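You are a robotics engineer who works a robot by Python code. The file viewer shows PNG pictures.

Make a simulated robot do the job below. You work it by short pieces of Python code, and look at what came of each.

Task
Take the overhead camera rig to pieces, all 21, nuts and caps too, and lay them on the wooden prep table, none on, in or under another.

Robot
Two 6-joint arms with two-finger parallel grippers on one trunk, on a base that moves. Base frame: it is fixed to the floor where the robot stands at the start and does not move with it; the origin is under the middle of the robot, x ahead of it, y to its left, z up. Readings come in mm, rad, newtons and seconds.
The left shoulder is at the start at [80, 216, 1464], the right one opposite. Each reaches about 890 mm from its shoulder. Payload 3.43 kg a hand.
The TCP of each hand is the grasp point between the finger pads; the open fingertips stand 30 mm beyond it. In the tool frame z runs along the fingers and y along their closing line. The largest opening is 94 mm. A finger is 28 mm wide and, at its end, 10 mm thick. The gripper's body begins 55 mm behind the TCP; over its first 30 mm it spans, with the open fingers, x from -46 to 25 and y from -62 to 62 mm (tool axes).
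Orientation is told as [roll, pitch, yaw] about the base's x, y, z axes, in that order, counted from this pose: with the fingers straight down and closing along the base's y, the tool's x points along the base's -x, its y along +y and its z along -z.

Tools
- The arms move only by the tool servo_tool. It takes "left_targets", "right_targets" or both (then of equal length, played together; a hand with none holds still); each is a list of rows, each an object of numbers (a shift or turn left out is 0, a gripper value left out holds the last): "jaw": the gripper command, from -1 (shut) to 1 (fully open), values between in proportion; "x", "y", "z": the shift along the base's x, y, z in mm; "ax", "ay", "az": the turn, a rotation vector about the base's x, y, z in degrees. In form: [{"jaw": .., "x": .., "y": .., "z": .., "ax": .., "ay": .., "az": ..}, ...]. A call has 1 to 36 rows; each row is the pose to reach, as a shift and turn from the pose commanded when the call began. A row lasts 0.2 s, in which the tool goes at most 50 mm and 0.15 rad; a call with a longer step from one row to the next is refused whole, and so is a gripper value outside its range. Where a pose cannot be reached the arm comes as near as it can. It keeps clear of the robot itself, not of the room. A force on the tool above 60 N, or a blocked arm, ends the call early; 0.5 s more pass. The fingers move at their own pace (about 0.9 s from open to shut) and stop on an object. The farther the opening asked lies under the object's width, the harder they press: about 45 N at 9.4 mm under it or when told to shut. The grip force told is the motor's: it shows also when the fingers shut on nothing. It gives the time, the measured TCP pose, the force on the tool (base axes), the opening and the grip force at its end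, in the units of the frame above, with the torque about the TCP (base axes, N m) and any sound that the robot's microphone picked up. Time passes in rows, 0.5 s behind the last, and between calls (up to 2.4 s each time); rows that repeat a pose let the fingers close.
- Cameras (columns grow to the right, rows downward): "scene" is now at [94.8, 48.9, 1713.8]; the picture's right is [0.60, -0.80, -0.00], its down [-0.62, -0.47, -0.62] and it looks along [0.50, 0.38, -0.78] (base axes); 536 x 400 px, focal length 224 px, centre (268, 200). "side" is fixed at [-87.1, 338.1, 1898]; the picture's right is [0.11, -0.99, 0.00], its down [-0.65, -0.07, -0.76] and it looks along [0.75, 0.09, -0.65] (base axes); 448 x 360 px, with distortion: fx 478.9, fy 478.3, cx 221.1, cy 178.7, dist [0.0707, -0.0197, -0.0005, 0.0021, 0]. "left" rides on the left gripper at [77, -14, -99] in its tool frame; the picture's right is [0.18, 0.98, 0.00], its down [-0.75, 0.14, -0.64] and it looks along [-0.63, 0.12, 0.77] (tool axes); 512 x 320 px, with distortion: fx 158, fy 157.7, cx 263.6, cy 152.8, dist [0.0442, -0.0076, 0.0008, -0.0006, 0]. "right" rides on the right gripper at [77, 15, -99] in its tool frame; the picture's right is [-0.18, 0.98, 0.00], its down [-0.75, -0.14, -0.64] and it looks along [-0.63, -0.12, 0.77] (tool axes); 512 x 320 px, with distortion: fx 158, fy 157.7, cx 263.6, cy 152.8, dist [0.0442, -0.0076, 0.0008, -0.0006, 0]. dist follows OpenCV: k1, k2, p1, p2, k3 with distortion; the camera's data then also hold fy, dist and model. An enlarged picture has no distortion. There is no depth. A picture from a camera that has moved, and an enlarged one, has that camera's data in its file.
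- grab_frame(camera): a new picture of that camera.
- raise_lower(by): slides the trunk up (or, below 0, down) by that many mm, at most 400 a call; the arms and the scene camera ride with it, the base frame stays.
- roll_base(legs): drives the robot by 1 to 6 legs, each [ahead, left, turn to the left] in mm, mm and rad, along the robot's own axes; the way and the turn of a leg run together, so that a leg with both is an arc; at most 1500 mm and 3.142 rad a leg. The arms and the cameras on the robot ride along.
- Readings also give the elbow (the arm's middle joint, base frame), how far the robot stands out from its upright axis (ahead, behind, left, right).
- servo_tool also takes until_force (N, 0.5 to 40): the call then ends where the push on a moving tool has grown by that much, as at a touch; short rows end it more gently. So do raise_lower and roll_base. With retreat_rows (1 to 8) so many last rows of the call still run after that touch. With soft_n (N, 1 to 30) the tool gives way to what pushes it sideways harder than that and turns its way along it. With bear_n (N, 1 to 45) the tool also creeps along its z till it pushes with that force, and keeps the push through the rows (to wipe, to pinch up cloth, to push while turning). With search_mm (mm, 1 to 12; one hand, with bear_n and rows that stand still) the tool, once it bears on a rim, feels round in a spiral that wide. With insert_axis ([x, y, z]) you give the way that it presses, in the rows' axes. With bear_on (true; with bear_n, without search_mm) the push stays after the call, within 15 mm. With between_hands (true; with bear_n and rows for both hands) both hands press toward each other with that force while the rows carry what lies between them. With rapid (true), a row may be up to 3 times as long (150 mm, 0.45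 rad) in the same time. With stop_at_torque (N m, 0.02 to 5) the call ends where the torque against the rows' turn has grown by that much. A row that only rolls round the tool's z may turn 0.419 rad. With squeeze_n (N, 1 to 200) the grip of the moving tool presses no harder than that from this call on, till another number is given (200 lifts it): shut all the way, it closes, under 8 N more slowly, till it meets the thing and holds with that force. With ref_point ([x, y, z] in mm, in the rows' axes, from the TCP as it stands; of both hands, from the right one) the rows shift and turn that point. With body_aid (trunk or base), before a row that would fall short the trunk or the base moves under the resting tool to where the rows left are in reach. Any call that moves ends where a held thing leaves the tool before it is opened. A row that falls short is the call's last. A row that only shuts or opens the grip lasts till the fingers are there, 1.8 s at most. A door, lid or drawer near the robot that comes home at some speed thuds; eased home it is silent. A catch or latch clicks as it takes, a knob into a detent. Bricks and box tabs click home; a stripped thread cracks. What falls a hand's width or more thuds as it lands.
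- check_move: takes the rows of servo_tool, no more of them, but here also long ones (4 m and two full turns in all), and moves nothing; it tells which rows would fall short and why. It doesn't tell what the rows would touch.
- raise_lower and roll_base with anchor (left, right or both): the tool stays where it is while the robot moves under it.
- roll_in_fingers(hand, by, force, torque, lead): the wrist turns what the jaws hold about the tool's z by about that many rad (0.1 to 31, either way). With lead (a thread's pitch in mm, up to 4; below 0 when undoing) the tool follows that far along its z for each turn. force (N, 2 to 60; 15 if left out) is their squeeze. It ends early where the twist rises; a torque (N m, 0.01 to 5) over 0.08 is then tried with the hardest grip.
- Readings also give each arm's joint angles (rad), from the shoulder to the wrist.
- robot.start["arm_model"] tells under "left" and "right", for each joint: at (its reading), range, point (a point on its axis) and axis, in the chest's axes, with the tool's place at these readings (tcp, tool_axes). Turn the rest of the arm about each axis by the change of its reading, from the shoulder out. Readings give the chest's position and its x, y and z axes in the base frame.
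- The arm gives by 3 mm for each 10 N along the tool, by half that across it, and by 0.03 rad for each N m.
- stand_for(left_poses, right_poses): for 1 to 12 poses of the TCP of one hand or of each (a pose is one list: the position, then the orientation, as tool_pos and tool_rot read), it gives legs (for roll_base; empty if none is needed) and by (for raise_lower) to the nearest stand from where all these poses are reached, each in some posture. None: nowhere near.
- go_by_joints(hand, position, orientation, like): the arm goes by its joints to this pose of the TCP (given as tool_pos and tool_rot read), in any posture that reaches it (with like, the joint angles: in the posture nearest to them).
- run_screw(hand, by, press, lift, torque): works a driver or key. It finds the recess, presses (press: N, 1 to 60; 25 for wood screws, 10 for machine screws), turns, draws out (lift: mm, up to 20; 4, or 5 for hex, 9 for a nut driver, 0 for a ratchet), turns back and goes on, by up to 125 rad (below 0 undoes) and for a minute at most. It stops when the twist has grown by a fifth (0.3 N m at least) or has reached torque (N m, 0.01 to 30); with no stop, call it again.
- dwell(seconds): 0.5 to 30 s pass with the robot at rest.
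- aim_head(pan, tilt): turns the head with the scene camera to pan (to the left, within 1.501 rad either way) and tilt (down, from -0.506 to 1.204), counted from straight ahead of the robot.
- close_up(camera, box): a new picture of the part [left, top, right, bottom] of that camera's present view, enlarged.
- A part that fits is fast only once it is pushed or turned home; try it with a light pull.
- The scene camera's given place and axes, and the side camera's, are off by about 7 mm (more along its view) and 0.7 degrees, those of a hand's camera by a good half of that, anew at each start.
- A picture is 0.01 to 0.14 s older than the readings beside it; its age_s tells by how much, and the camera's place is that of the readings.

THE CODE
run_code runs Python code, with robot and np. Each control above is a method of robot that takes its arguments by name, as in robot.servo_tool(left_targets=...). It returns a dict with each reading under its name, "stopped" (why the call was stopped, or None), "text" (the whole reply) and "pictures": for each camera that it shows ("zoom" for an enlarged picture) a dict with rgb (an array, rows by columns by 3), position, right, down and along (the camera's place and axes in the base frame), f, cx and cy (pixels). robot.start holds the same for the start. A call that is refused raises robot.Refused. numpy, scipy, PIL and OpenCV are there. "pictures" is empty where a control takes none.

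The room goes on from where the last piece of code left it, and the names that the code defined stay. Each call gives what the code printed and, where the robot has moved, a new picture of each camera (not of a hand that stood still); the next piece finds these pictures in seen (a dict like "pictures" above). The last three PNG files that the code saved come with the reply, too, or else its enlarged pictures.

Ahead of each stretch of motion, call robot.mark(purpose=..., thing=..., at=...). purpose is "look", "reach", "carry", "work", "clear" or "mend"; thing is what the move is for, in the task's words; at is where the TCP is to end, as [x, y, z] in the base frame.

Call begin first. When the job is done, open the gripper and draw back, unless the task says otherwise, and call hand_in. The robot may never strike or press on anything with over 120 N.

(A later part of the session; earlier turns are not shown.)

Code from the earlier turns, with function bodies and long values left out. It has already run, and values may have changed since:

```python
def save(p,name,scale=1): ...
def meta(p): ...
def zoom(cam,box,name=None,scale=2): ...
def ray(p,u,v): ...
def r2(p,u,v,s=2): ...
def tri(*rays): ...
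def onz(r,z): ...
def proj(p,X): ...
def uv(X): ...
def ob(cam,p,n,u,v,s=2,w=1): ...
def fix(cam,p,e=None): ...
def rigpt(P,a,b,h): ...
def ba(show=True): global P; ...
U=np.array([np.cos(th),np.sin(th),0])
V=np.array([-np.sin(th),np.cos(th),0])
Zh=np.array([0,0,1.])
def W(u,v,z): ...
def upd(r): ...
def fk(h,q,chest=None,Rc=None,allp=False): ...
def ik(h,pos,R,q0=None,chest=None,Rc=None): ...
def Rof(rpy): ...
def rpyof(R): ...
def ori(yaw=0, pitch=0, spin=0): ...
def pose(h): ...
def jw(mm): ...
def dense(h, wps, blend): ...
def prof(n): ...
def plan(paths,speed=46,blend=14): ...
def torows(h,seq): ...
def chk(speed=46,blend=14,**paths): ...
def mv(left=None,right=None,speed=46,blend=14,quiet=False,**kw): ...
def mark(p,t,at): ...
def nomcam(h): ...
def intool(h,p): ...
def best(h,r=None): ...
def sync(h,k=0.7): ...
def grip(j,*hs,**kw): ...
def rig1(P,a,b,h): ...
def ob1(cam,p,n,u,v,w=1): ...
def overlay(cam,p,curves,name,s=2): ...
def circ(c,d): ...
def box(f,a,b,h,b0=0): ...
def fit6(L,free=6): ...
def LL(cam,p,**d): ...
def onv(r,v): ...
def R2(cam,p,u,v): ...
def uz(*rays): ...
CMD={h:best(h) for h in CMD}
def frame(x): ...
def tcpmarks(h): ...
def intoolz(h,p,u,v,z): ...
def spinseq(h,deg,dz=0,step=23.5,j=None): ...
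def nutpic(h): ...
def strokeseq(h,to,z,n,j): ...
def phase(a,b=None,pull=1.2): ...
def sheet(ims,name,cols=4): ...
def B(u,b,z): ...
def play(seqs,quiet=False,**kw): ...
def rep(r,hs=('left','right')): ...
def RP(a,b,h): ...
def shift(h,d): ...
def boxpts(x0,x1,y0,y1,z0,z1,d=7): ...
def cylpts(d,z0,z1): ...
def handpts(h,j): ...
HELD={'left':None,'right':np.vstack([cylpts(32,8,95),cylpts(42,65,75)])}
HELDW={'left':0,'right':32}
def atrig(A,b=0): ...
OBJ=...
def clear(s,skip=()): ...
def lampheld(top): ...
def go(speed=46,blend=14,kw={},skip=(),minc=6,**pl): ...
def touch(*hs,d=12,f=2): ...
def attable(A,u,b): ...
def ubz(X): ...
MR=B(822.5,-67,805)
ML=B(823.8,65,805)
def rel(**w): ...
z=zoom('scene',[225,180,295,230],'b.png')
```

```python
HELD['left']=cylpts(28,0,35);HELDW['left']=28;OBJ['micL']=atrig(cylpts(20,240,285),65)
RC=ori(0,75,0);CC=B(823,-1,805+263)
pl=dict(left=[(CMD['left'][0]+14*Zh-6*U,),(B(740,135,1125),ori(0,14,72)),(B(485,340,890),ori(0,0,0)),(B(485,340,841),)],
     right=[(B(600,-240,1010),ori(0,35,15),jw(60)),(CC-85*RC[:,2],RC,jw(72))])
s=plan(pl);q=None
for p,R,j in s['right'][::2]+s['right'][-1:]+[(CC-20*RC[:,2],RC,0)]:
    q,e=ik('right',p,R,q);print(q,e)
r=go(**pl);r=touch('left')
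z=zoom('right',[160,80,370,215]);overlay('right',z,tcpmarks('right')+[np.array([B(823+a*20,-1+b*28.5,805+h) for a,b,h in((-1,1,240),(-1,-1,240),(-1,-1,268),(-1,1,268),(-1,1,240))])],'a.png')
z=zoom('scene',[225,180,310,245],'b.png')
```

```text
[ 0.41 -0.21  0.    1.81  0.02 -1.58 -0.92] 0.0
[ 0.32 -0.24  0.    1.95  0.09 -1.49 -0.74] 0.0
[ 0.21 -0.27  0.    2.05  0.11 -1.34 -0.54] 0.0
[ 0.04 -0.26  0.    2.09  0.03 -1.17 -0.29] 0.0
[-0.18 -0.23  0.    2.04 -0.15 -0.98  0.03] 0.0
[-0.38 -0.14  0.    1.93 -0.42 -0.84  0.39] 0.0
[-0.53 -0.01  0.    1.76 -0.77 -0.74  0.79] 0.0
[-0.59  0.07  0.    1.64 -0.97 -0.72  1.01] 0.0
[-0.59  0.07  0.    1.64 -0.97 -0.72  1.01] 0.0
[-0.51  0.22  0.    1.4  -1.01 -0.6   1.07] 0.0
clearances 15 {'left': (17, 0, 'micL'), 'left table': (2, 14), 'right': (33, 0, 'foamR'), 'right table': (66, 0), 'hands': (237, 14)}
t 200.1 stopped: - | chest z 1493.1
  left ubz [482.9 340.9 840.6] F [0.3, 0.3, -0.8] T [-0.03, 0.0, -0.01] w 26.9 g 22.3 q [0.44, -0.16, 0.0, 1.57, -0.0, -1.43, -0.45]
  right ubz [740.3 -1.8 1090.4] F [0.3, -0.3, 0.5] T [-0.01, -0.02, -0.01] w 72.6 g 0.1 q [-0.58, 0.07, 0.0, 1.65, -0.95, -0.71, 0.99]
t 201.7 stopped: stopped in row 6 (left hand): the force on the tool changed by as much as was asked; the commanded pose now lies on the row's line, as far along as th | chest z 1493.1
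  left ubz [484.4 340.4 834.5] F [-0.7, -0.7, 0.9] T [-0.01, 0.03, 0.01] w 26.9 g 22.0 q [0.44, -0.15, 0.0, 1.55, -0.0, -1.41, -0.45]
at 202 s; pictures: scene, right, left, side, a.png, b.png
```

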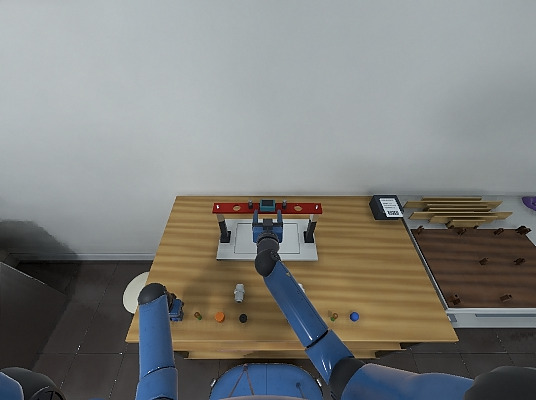

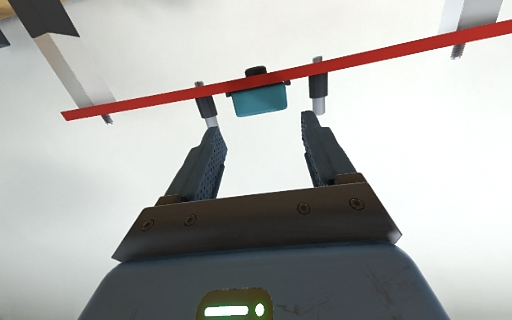

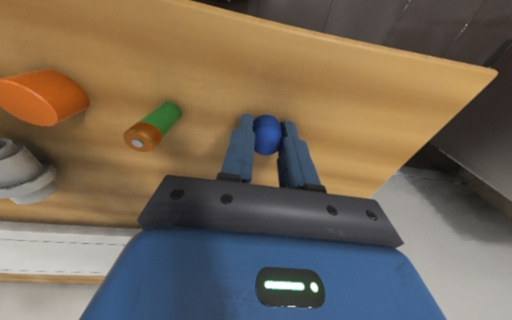

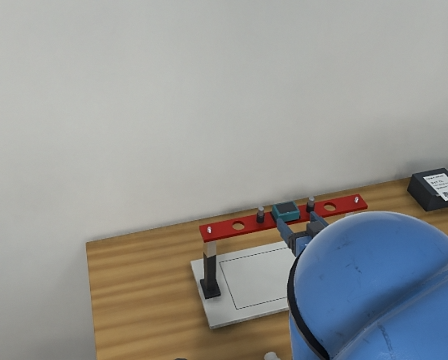

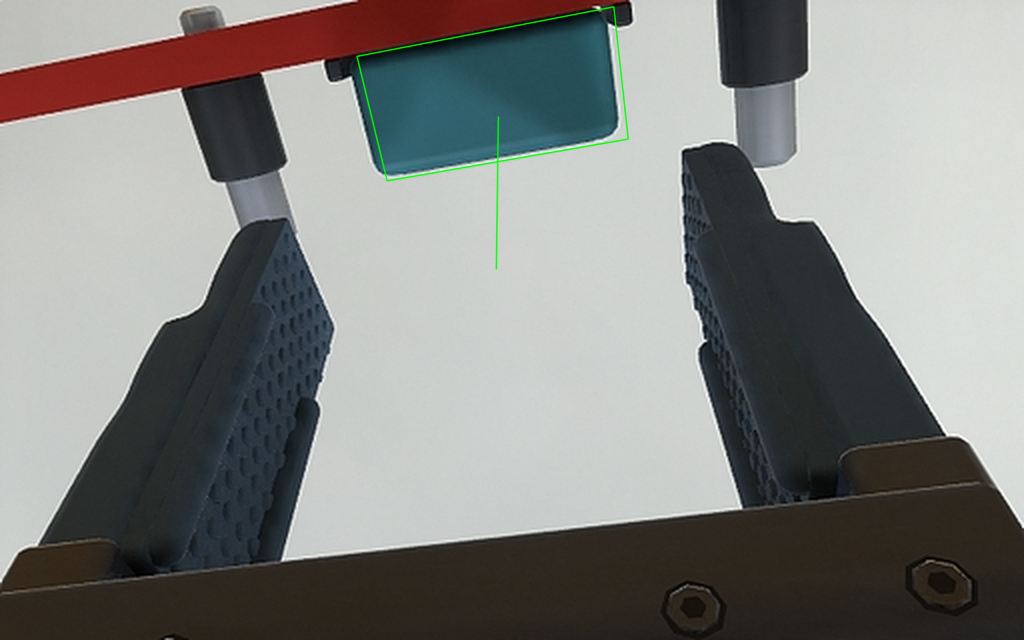

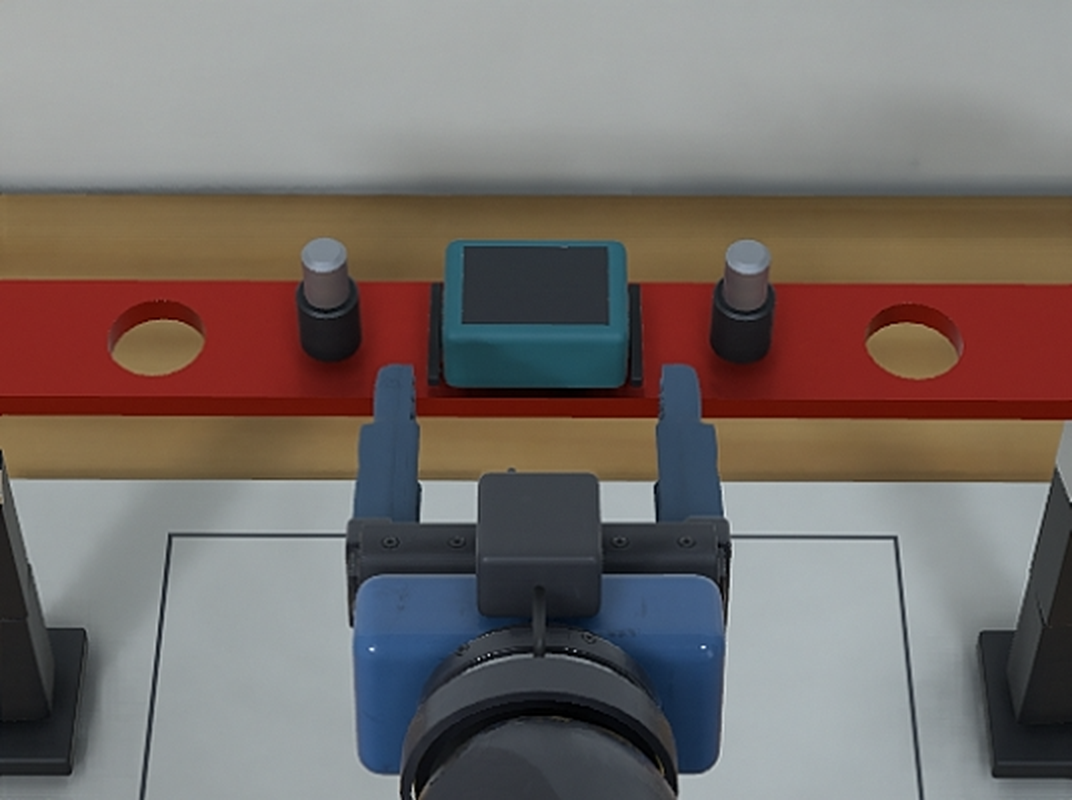

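```python
mark('clear','blue microphone cap',CMD['left'][0]+60*Zh)
rel(left=42)
CC=B(823,-1,805+262)
mark('reach','camera',CC-25*RC[:,2])
r=go(speed=22,right=[(CC-25*RC[:,2],)],left=[(CMD['left'][0]+60*Zh,)],skip=['camera'],minc=4)
OBJ['foamL']=attable(cylpts(28,0,34),484,340)
r=grip(-1,'right',squeeze_n=25)
mark('carry','camera',B(575,-220,845))
if 52<r['right_gripper_width']<61: r=mv(right=[(CMD['right'][0]+24*Zh,)],speed=6,until_force=4)
z=zoom('right',[160,40,370,190],'a.png');z=zoom('scene',[225,180,310,245],'b.png')
```

```text
clearances 5 {'right': (7, 4, 'micL'), 'right table': (191, 4), 'left': (37, 0, 'batL'), 'left table': (6, 0), 'hands': (235, 1)}
t 204.0 stopped: - | chest z 1493.1
  right ubz [798.0 -2.3 1073.5] F [-0.8, -1.1, 0.4] T [-0.01, 0.03, 0.05] w 72.6 g 0.0 q [-0.51, 0.21, 0.0, 1.42, -0.98, -0.6, 1.04]
  left ubz [485.1 340.8 895.4] F [0.6, -0.5, -0.3] T [-0.01, 0.01, 0.0] w 41.9 g 0.0 q [0.44, -0.18, 0.0, 1.77, -0.0, -1.6, -0.45]
t 205.1 stopped: - | chest z 1493.1
  right ubz [798.0 -2.1 1073.2] F [0.4, -0.2, -0.4] T [-0.02, -0.03, -0.07] w 57.4 g 22.3 q [-0.51, 0.21, 0.0, 1.42, -0.99, -0.6, 1.04]
  >> ['left_mean force: [-0.2, -0.28, 0.19]', 'right_mean force: [0.02, 0.25, 0.25]']
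t 206.8 stopped: - | chest z 1493.1
  right ubz [799.3 -2.0 1097.2] F [0.3, -0.3, -0.7] T [-0.01, 0.02, -0.01] w 57.6 g 22.0 q [-0.51, 0.21, 0.0, 1.5, -0.9, -0.65, 0.93]
at 207 s; pictures: scene, right, left, side, a.png, b.png
```

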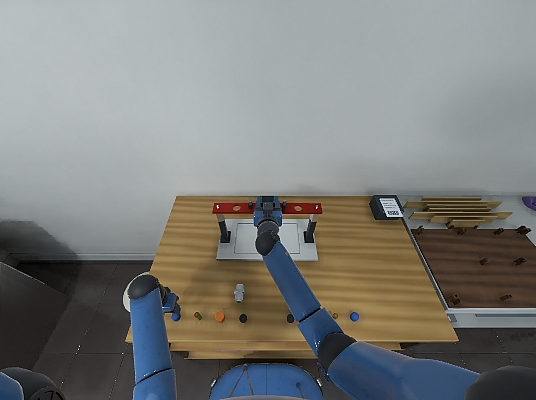

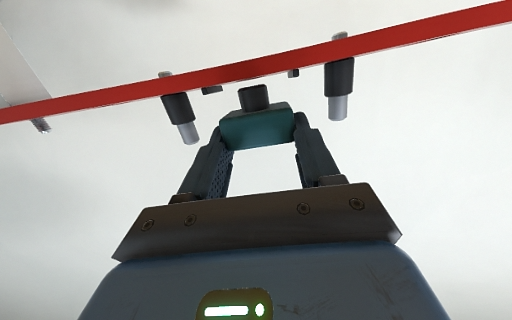

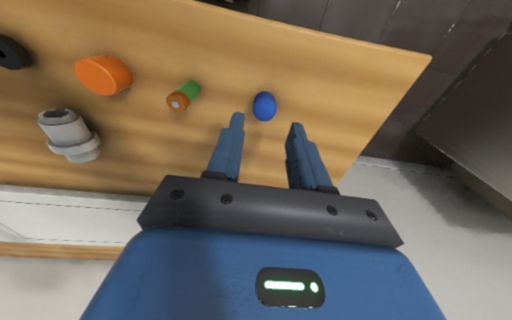

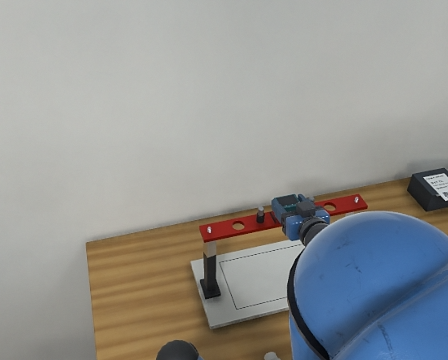

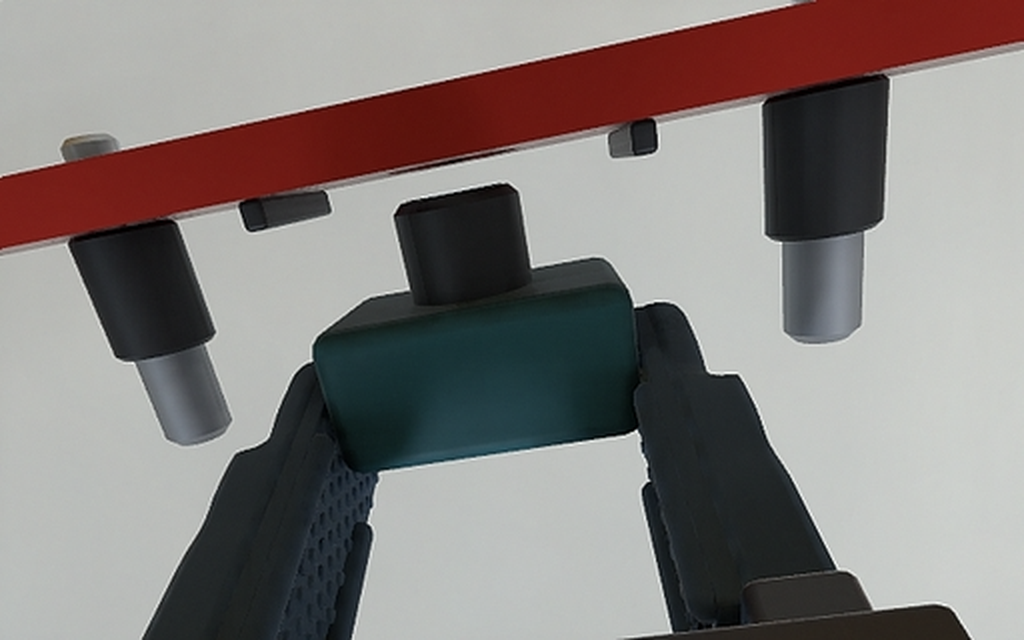

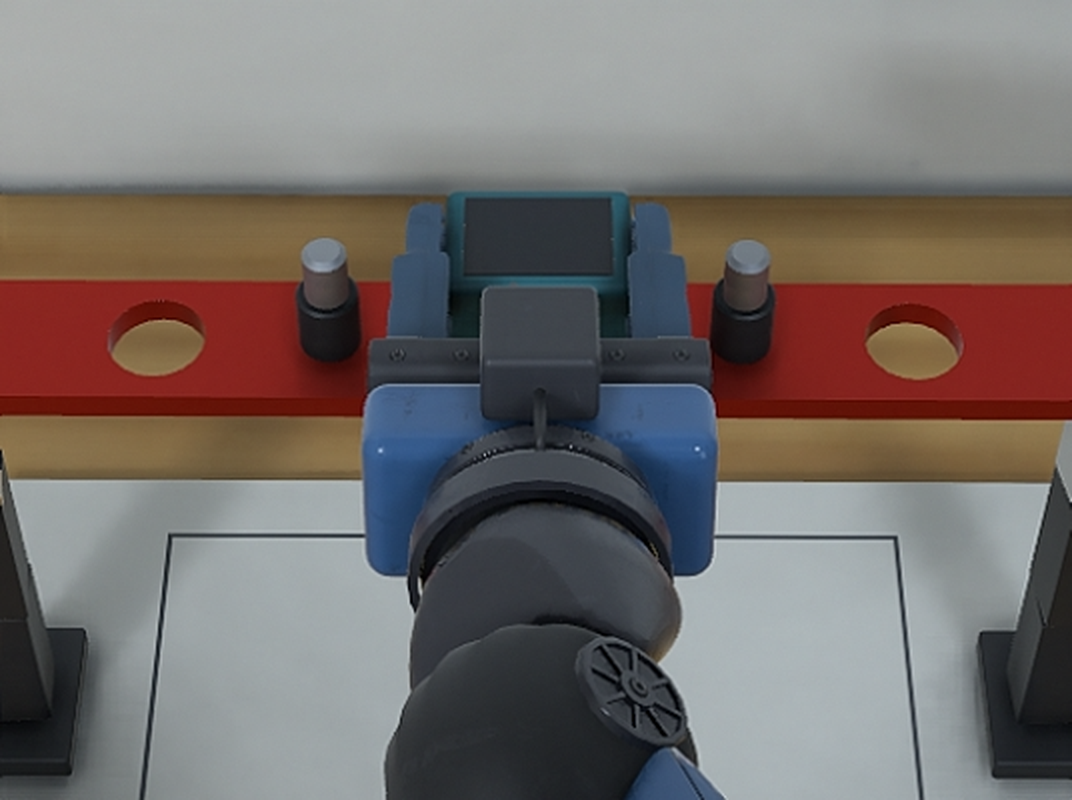

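```python
def attach(h,key,w,d=np.zeros(3)):
    p,R=CMD[h];HELD[h]=(OBJ.pop(key)+d-p)@R;HELDW[h]=w
OBJ['camera']=np.vstack([OBJ['camera'],atrig(cylpts(24,222,240))]);attach('right','camera',57,24*Zh)
RL=ori(0,-15,0);T=B(590,-215,802.5+20)-25*RL[:,2]
RM=ori(0,80,0);CM={'left':ML+257.5*Zh,'right':MR+257.5*Zh}
mark('carry','camera',T)
pl=dict(right=[(CMD['right'][0]+18*Zh-12*U,),(B(735,-15,1110),ori(0,66,0)),(T+50*Zh,RL),(T+5*Zh,)],
        left=[(B(590,270,1000),ori(0,38,0),jw(40)),(CM['left']-80*RM[:,2],RM)])
s=plan(pl);q=None
for p,R,j in s['left'][::3]+s['left'][-1:]+[(CM['left']-22*RM[:,2],RM,0)]:
    q,e=ik('left',p,R,q);print(q,e)
r=go(minc=4,**pl);r=touch('right')
z=zoom('left',[160,60,370,195]);overlay('left',z,tcpmarks('left')+[circ(ML+264*Zh,19.5),circ(ML+284*Zh,14)],'a.png')
z=zoom('right',[160,40,370,190],'b.png')
```

```text
[ 0.43 -0.19  0.    1.8   0.01 -1.57 -0.43] 0.0
[ 0.33 -0.27  0.    1.98  0.12 -1.38 -0.34] 0.0
[ 0.18 -0.3   0.    2.07  0.13 -1.09 -0.21] 0.0
[-0.15 -0.25  0.    1.98 -0.18 -0.75  0.21] 0.0
[-0.39 -0.08  0.    1.75 -0.8  -0.53  0.83] 0.0
[-0.45 -0.01  0.    1.64 -1.08 -0.5   1.11] 0.0
[-0.39  0.14  0.    1.43 -1.13 -0.42  1.17] 0.0
clearances 15 {'right': (16, 0, 'beam'), 'right table': (3, 14), 'left': (30, 14, 'beam'), 'left table': (65, 0), 'hands': (163, 14)}
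t 210.8 stopped: - | chest z 1493.1
  right ubz [596.3 -213.3 853.3] F [-1.4, 0.1, -0.5] T [0.01, -0.02, -0.01] w 57.6 g 22.0 q [0.0, 0.23, 0.0, 1.14, 0.0, -1.64, -0.0]
  left ubz [746.0 64.8 1074.8] F [0.2, -0.1, -0.1] T [0.01, -0.03, 0.03] w 38.9 g 0.1 q [-0.44, -0.01, 0.0, 1.64, -1.06, -0.5, 1.08]
t 212.4 stopped: stopped in row 6 (right hand): the force on the tool changed by as much as was asked; the commanded pose now lies on the row's line, as far along as t | chest z 1493.2
  right ubz [595.7 -216.0 845.8] F [-0.9, -1.0, -1.5] T [0.02, 0.0, 0.03] w 57.6 g 22.1 q [0.01, 0.24, 0.0, 1.11, 0.0, -1.62, -0.0]
at 212 s; pictures: scene, right, left, side, a.png, b.png
```

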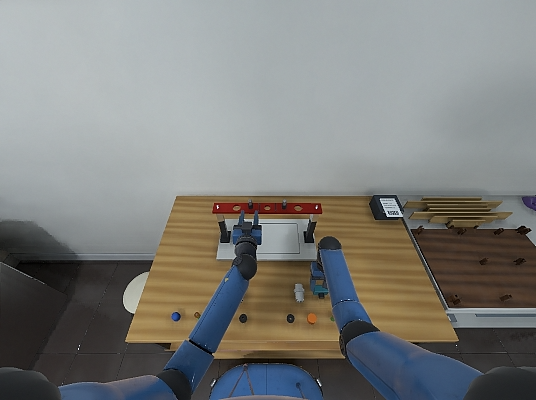

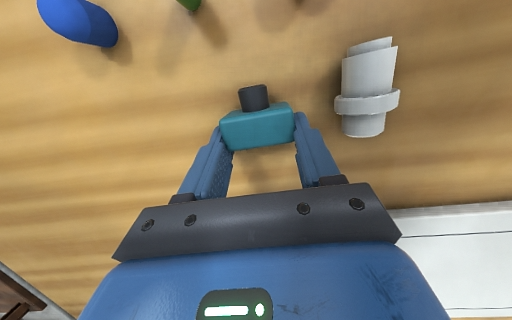

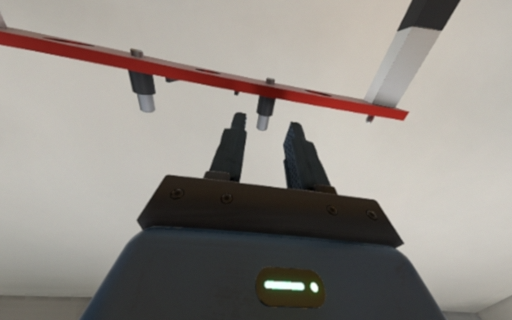

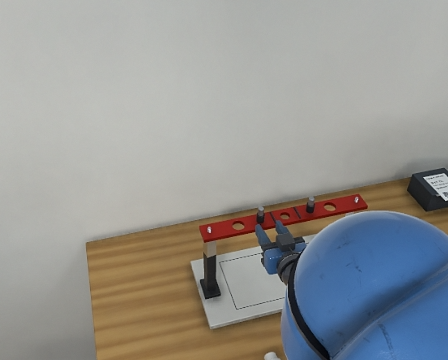

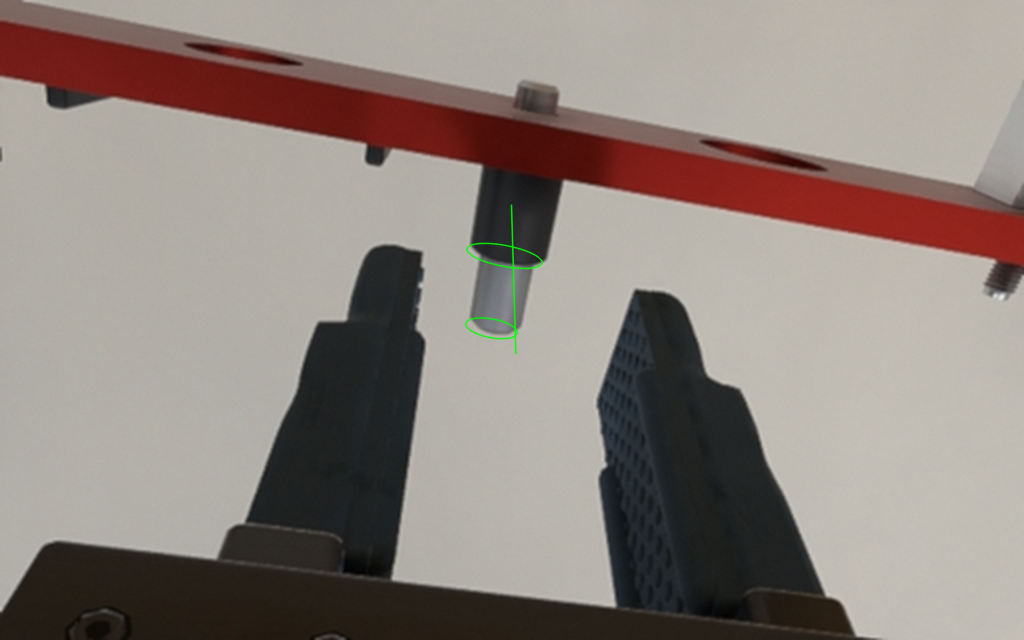

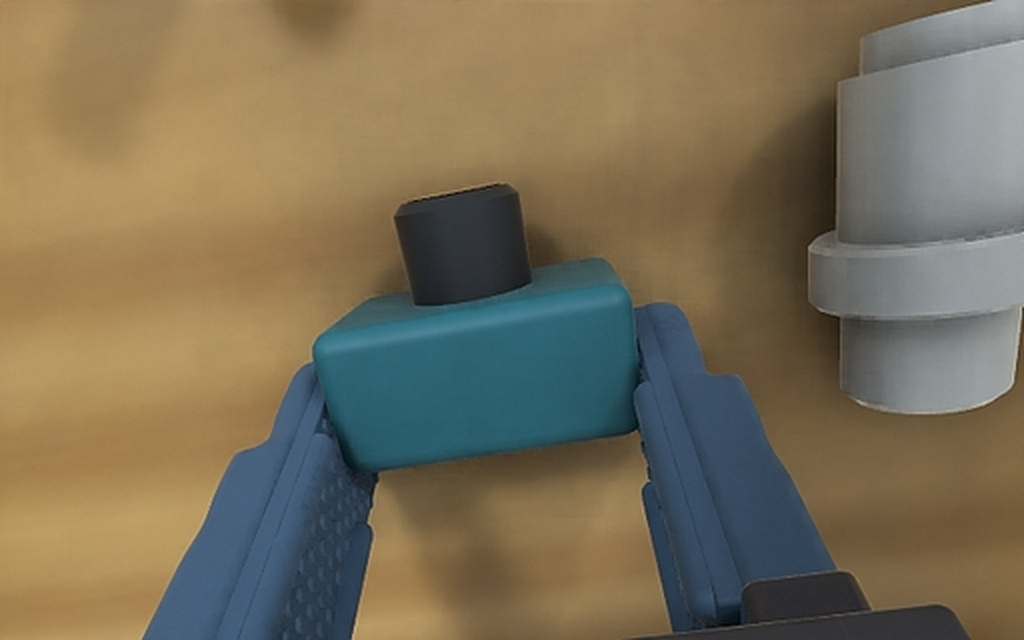

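```python
def detach(h,key):
    p,R=CMD[h];return key,HELD[h]@R.T+p
k,A=detach('right','camera')
mark('clear','camera',CMD['right'][0]+55*Zh)
rel(right=72)
shift('left',.7*V-.5*U)
mark('reach','left microphone',CM['left']-21.5*RM[:,2])
r=go(speed=22,left=[(CM['left']-21.5*RM[:,2],)],right=[(CMD['right'][0]+55*Zh,)],skip=['micL'],minc=2);OBJ[k]=A
r=grip(-1,'left',squeeze_n=22)
mark('carry','left microphone',B(590,215,833))
if 17<r['left_gripper_width']<22: r=mv(left=[(CMD['left'][0]+22*Zh,)],speed=6,until_force=4)
z=zoom('left',[160,40,370,190],'a.png');z=zoom('scene',[225,180,310,245],'b.png')
```

```text
clearances 5 {'left': (2, 4, 'beam'), 'left table': (174, 4), 'right': (10, 0, 'bodyR'), 'right table': (14, 0), 'hands': (162, 0)}
t 215.0 stopped: - | chest z 1493.6
  left ubz [804.0 66.6 1065.4] F [0.7, -0.7, -0.1] T [-0.02, -0.01, -0.02] w 38.9 g 0.0 q [-0.38, 0.14, 0.0, 1.42, -1.11, -0.42, 1.14]
  right ubz [596.6 -216.2 900.4] F [0.1, -0.7, 0.8] T [0.0, 0.04, 0.01] w 71.5 g 0.1 q [0.01, 0.2, 0.0, 1.34, 0.0, -1.8, -0.0]
t 216.7 stopped: - | chest z 1493.6
  left ubz [803.9 66.2 1065.4] F [0.2, 0.3, -0.1] T [0.01, 0.03, 0.03] w 18.7 g 18.8 q [-0.39, 0.14, 0.0, 1.43, -1.11, -0.42, 1.14]
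  >> ['left_mean force: [0.15, -0.02, -0.11]', 'right_mean force: [0.11, 0.04, 0.14]']
t 218.4 stopped: - | chest z 1493.6
  left ubz [802.6 64.7 1088.2] F [-0.1, -0.3, 0.0] T [0.0, -0.01, -0.02] w 18.7 g 18.6 q [-0.39, 0.14, 0.0, 1.5, -0.98, -0.45, 0.99]
at 218 s; pictures: scene, right, left, side, a.png, b.png
```

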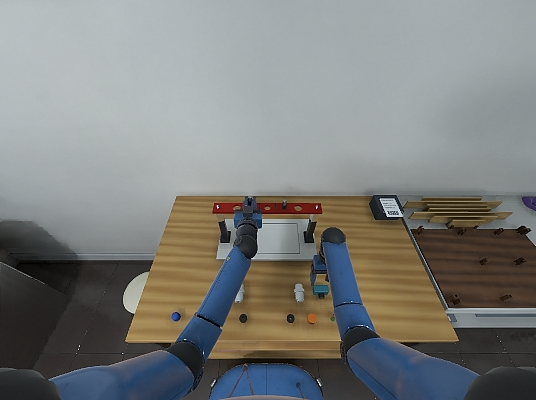

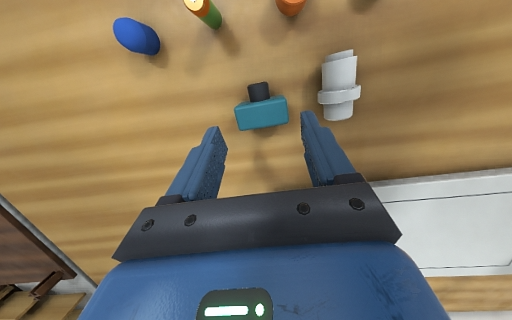

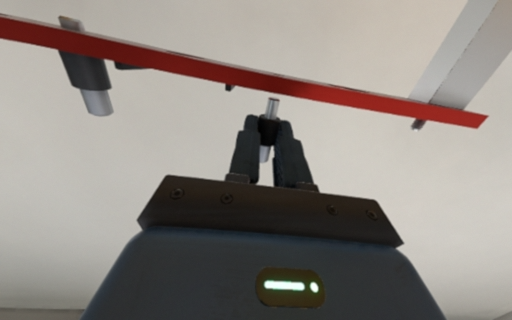

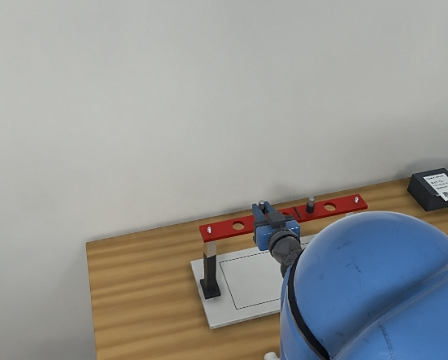

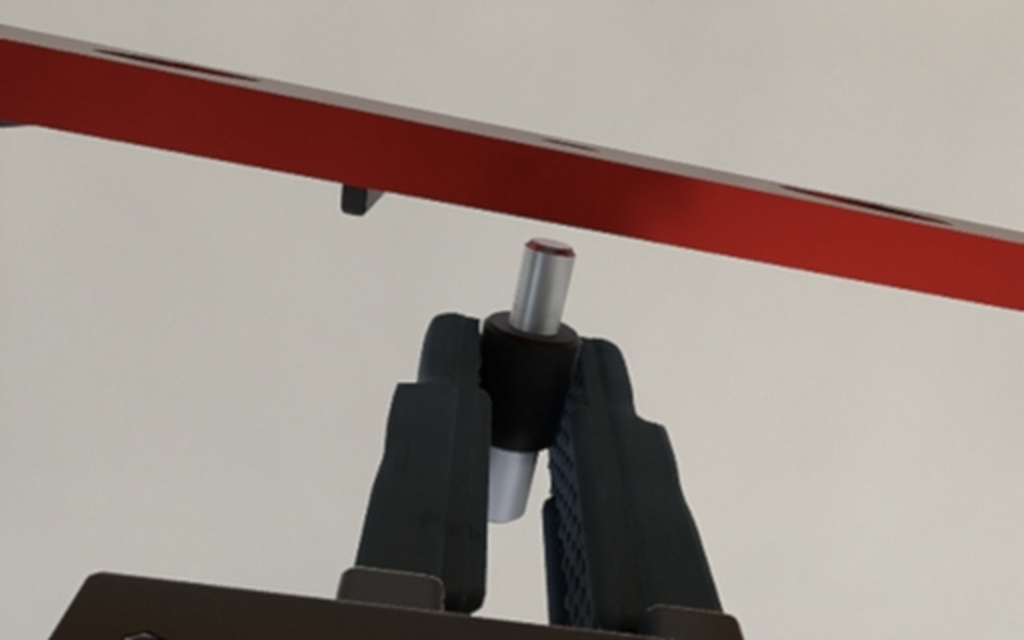

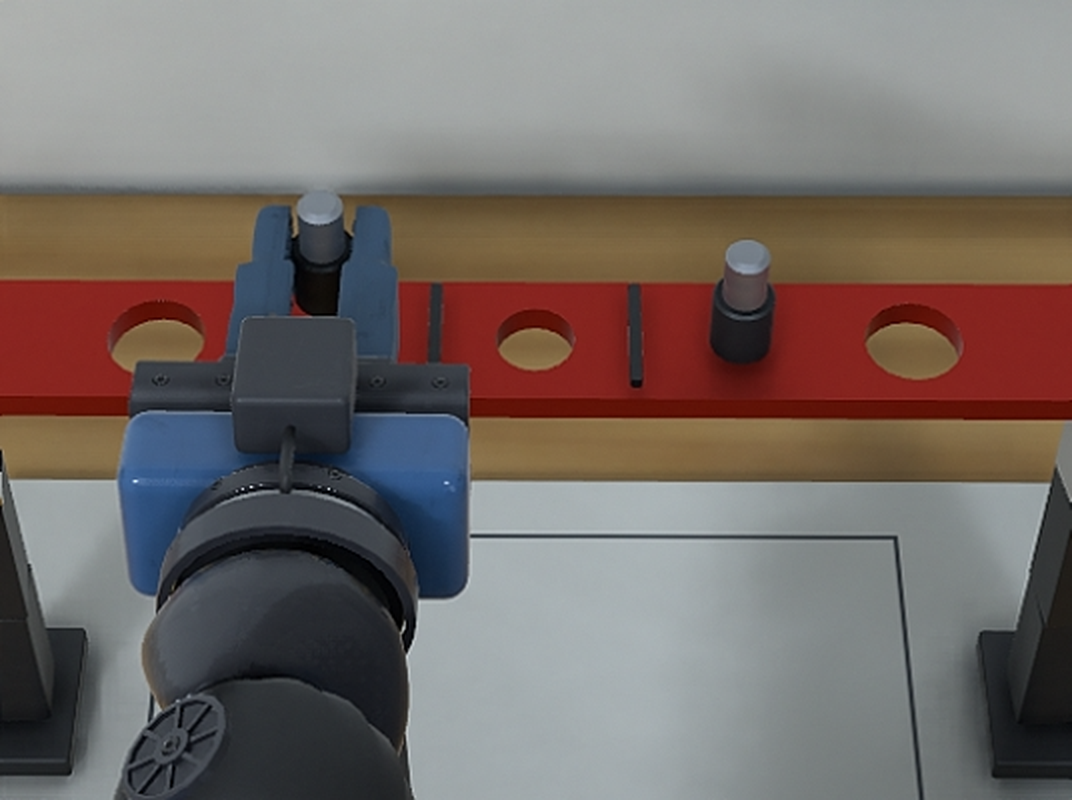

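```python
OBJ['micL']=np.vstack([OBJ['micL'],atrig(cylpts(10,224,240),65)]);attach('left','micL',19,22*Zh)
RL=ori(0,-9,0);T=B(585,205,802.5+9.8)-21*RL[:,2]
mark('carry','left microphone',T)
pl=dict(left=[(CMD['left'][0]+14*Zh-12*U,),(B(735,80,1095),ori(0,68,0)),(T+55*Zh,RL),(T+4*Zh,)],
        right=[(B(630,-180,985),ori(0,25,0),jw(45)),(CM['right']-80*RM[:,2],RM,jw(39))])
r=go(minc=4,**pl);r=touch('left')
z=zoom('right',[160,60,370,195]);overlay('right',z,tcpmarks('right')+[circ(MR+264*Zh,19.5),circ(MR+284*Zh,14)],'a.png')
z=zoom('left',[180,60,350,180],'b.png')
```

```text
clearances 15 {'left': (14, 0, 'beam'), 'left table': (1, 14), 'right': (31, 14, 'beam'), 'right table': (69, 0), 'hands': (155, 14)}
t 221.9 stopped: - | chest z 1493.6
  left ubz [586.8 204.9 836.6] F [0.4, -0.5, 0.8] T [0.01, 0.02, 0.0] w 18.7 g 18.5 q [-0.03, 0.16, 0.0, 1.2, 0.0, -1.52, 0.02]
  right ubz [743.4 -67.9 1076.6] F [0.4, 0.3, -0.1] T [0.01, -0.04, 0.01] w 40.5 g 0.1 q [-0.43, -0.02, 0.0, 1.66, -1.05, -0.49, 1.08]
t 223.4 stopped: stopped in row 5 (left hand): the force on the tool changed by as much as was asked; the commanded pose now lies on the row's line, as far along as th | chest z 1493.6
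  left ubz [587.7 204.5 832.7] F [-0.5, -0.3, 1.0] T [0.02, 0.01, 0.02] w 18.7 g 18.9 q [-0.03, 0.17, 0.0, 1.17, 0.0, -1.51, 0.02]
at 223 s; pictures: scene, right, left, side, a.png, b.png
```

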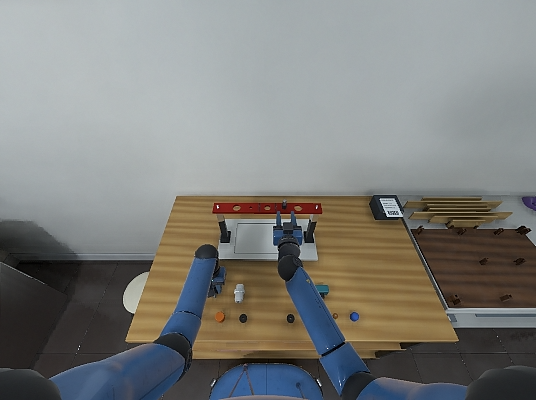

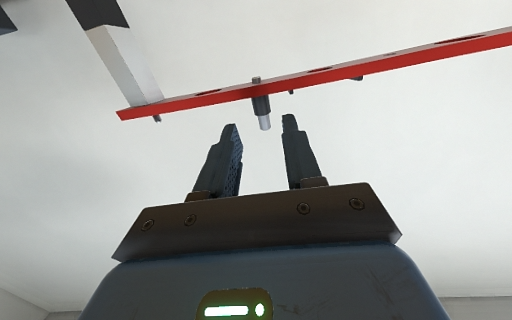

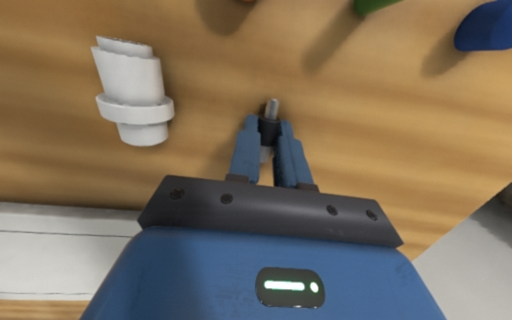

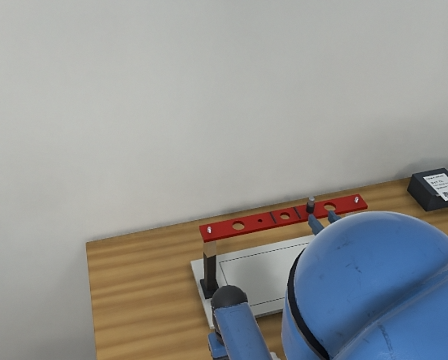

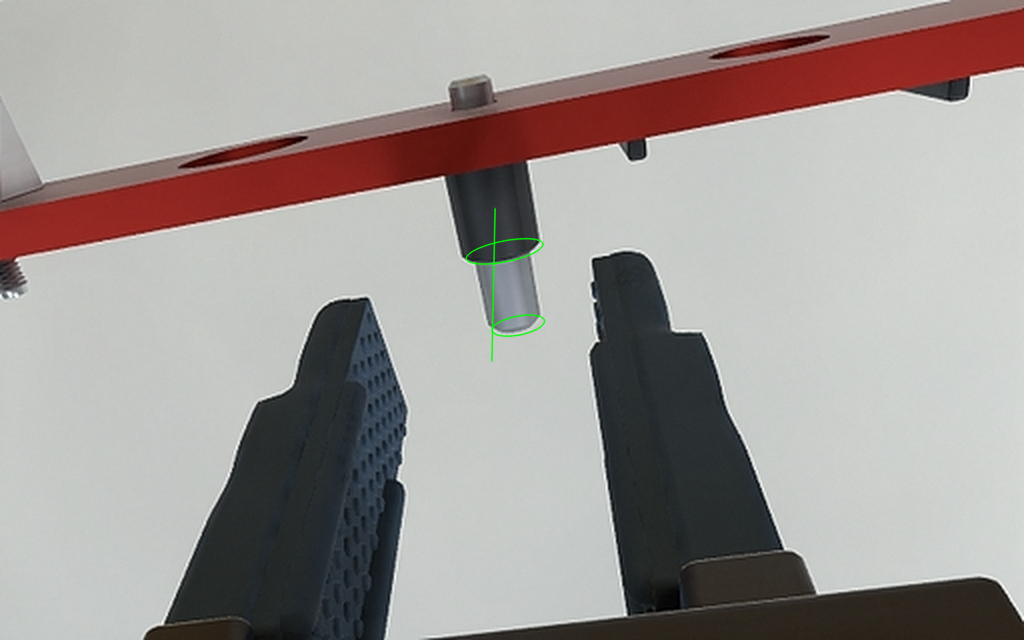

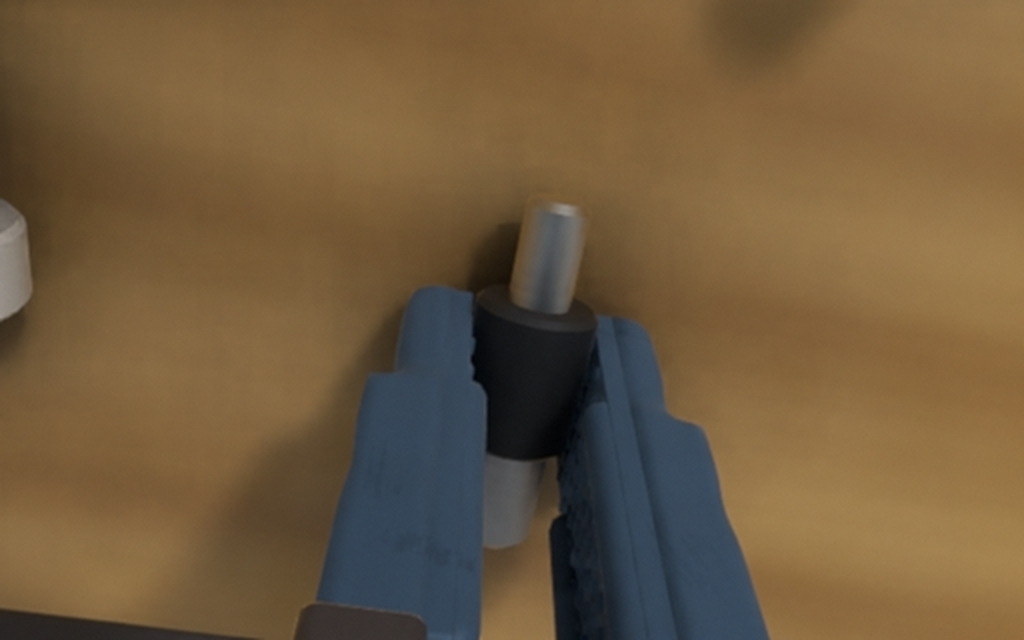

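```python
k,A=detach('left','micL')
mark('clear','left microphone',CMD['left'][0]+55*Zh)
rel(left=29)
shift('right',.8*U)
mark('reach','right microphone',CM['right']-21.5*RM[:,2])
r=go(speed=22,right=[(CM['right']-21.5*RM[:,2],)],left=[(CMD['left'][0]+55*Zh,)],skip=['micR'],minc=2);OBJ[k]=A
r=grip(-1,'right',squeeze_n=22)
mark('carry','right microphone',B(585,0,833))
if 17<r['right_gripper_width']<22: r=mv(right=[(CMD['right'][0]+22*Zh,)],speed=6,until_force=4)
z=zoom('right',[160,40,370,190],'a.png');z=zoom('scene',[205,175,331,269],'b.png')
```

```text
clearances 5 {'right': (3, 3, 'beam'), 'right table': (174, 4), 'left': (42, 0, 'bodyL'), 'left table': (2, 0), 'hands': (155, 0)}
t 225.7 stopped: - | chest z 1493.6
  right ubz [801.9 -65.3 1067.0] F [0.7, 0.0, -0.1] T [-0.01, -0.03, 0.0] w 40.5 g 0.0 q [-0.37, 0.13, 0.0, 1.45, -1.09, -0.41, 1.13]
  left ubz [589.5 204.5 887.5] F [0.6, -0.4, -0.8] T [0.02, 0.0, -0.04] w 29.1 g 0.0 q [-0.03, 0.13, 0.0, 1.41, 0.0, -1.7, 0.02]
t 227.2 stopped: - | chest z 1493.6
  right ubz [802.1 -65.4 1067.3] F [-0.5, -0.2, 0.3] T [-0.01, 0.03, 0.03] w 19.0 g 21.9 q [-0.37, 0.13, 0.0, 1.45, -1.09, -0.41, 1.12]
  >> ['left_mean force: [-0.09, -0.15, 0.15]', 'right_mean force: [-0.17, 0.0, 0.41]']
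t 228.8 stopped: - | chest z 1493.6
  right ubz [802.0 -68.5 1089.9] F [0.3, -0.8, -0.7] T [-0.02, 0.0, -0.02] w 19.0 g 22.0 q [-0.37, 0.12, 0.0, 1.52, -0.96, -0.45, 0.97]
at 229 s; pictures: scene, right, left, side, a.png, b.png
```

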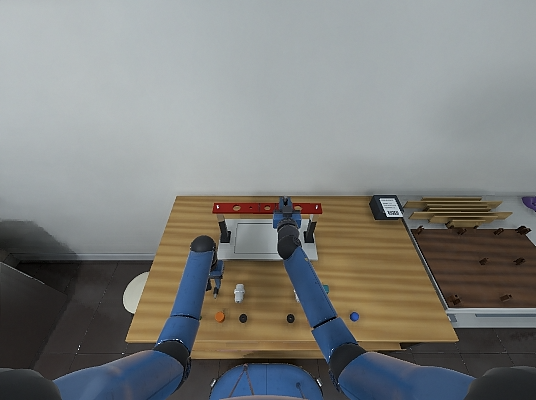

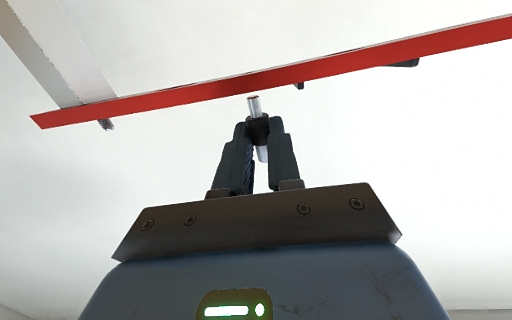

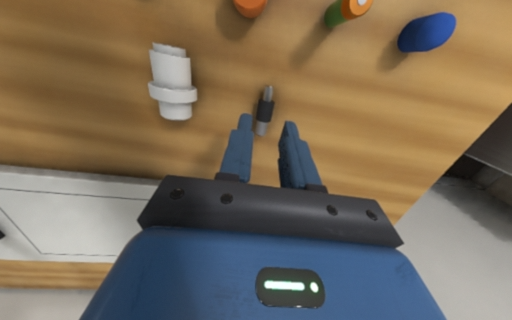

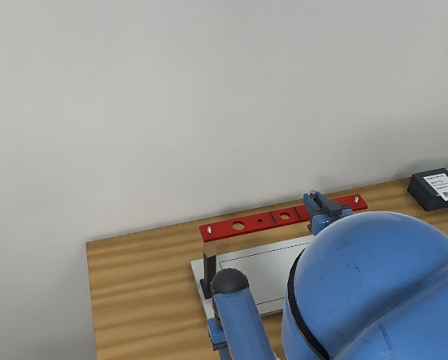

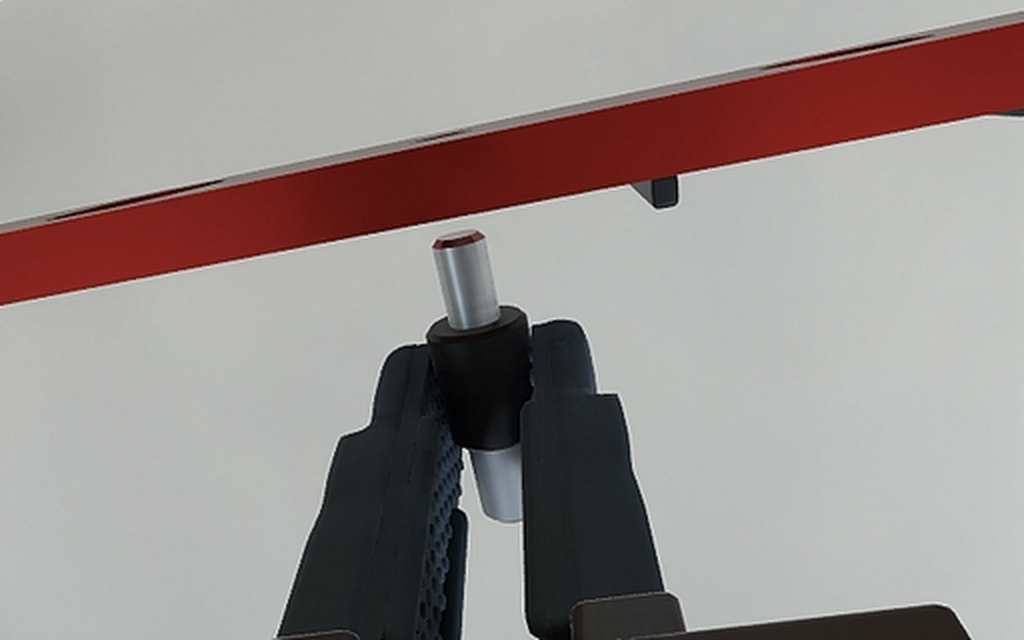

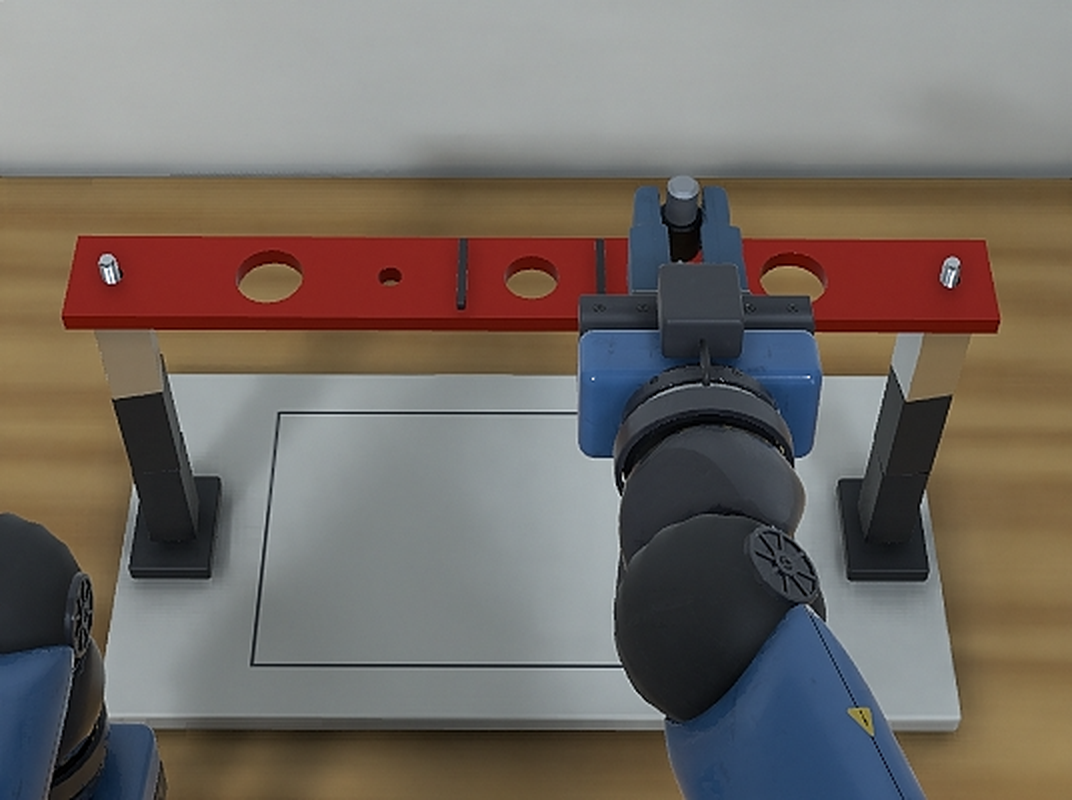

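```python
OBJ['micR']=np.vstack([OBJ['micR'],atrig(cylpts(10,224,240),-67)]);attach('right','micR',19,22*Zh)
T=B(578,-10,802.5+9.8)-21.5*RL[:,2]
mark('carry','right microphone',T)
r=go(minc=4,right=[(CMD['right'][0]+14*Zh-12*U,),(B(735,-62,1095),ori(0,68,0)),(T+55*Zh,RL),(T+4*Zh,)]);r=touch('right')
assert r['stopped']
k,A=detach('right','micR')
mark('clear','right microphone',CMD['right'][0]+40*Zh)
rel(right=29)
BG={'left':B(824.2,159,805),'right':B(822.3,-161,805)}
mark('reach','beam',BG['left']+261*Zh)
r=go(right=[(CMD['right'][0]+50*Zh,),(B(735,-140,1100),ori(0,10,75),jw(66)),(BG['right']+300*Zh,ori(0,0,90))],
     left=[(B(735,170,1100),ori(0,10,-75),jw(66)),(BG['left']+300*Zh,ori(0,0,-90))]);OBJ[k]=A
bx=np.array([B(823.25+a*23.5+b*1.2,-1+b*215,805+240) for a,b in((1,1),(1,-1),(-1,-1),(-1,1),(1,1))])
for h,n in(('left','a.png'),('right','b.png')):
    z=zoom(h,[170,50,360,180]);overlay(h,z,tcpmarks(h)+[np.array([BG[h]+240*Zh+a*23.5*U+b*V for b in(-50,50)]) for a in(1,-1)],n)
z=zoom('scene',[160,235,376,350],'c.png')
```

```text
clearances 15 {'right': (14, 0, 'beam'), 'right table': (1, 14), 'hands': (91, 12)}
t 232.3 stopped: - | chest z 1493.6
  right ubz [581.9 -10.6 839.4] F [-0.5, 0.2, 0.2] T [0.03, -0.01, -0.03] w 19.0 g 21.4 q [-0.48, 0.29, 0.0, 1.02, 0.08, -1.46, 0.48]
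t 233.9 stopped: stopped in row 6 (right hand): the force on the tool changed by as much as was asked; the commanded pose now lies on the row's line, as far along as t | chest z 1493.6
  right ubz [582.5 -11.6 831.9] F [-0.6, 0.2, 1.7] T [0.0, 0.01, 0.02] w 19.0 g 21.5 q [-0.48, 0.3, 0.0, 0.98, 0.08, -1.43, 0.47]
clearances 15 {'right': (23, 12, 'postR'), 'right table': (10, 0), 'left': (19, 12, 'postL'), 'left table': (58, 0), 'hands': (84, 1)}
t 238.8 stopped: - | chest z 1493.6
  right ubz [822.6 -162.2 1105.2] F [0.0, 0.6, -0.1] T [0.04, -0.03, -0.01] w 66.5 g 0.1 q [-0.08, 0.78, 0.0, 1.05, -0.01, -1.84, -1.48]
  left ubz [824.4 160.0 1106.8] F [-1.0, -1.0, 0.4] T [0.03, -0.04, -0.01] w 67.0 g 0.0 q [-0.1, 0.8, 0.0, 1.02, -0.01, -1.82, -1.49]
at 239 s; pictures: scene, right, left, side, a.png, b.png, c.png
```

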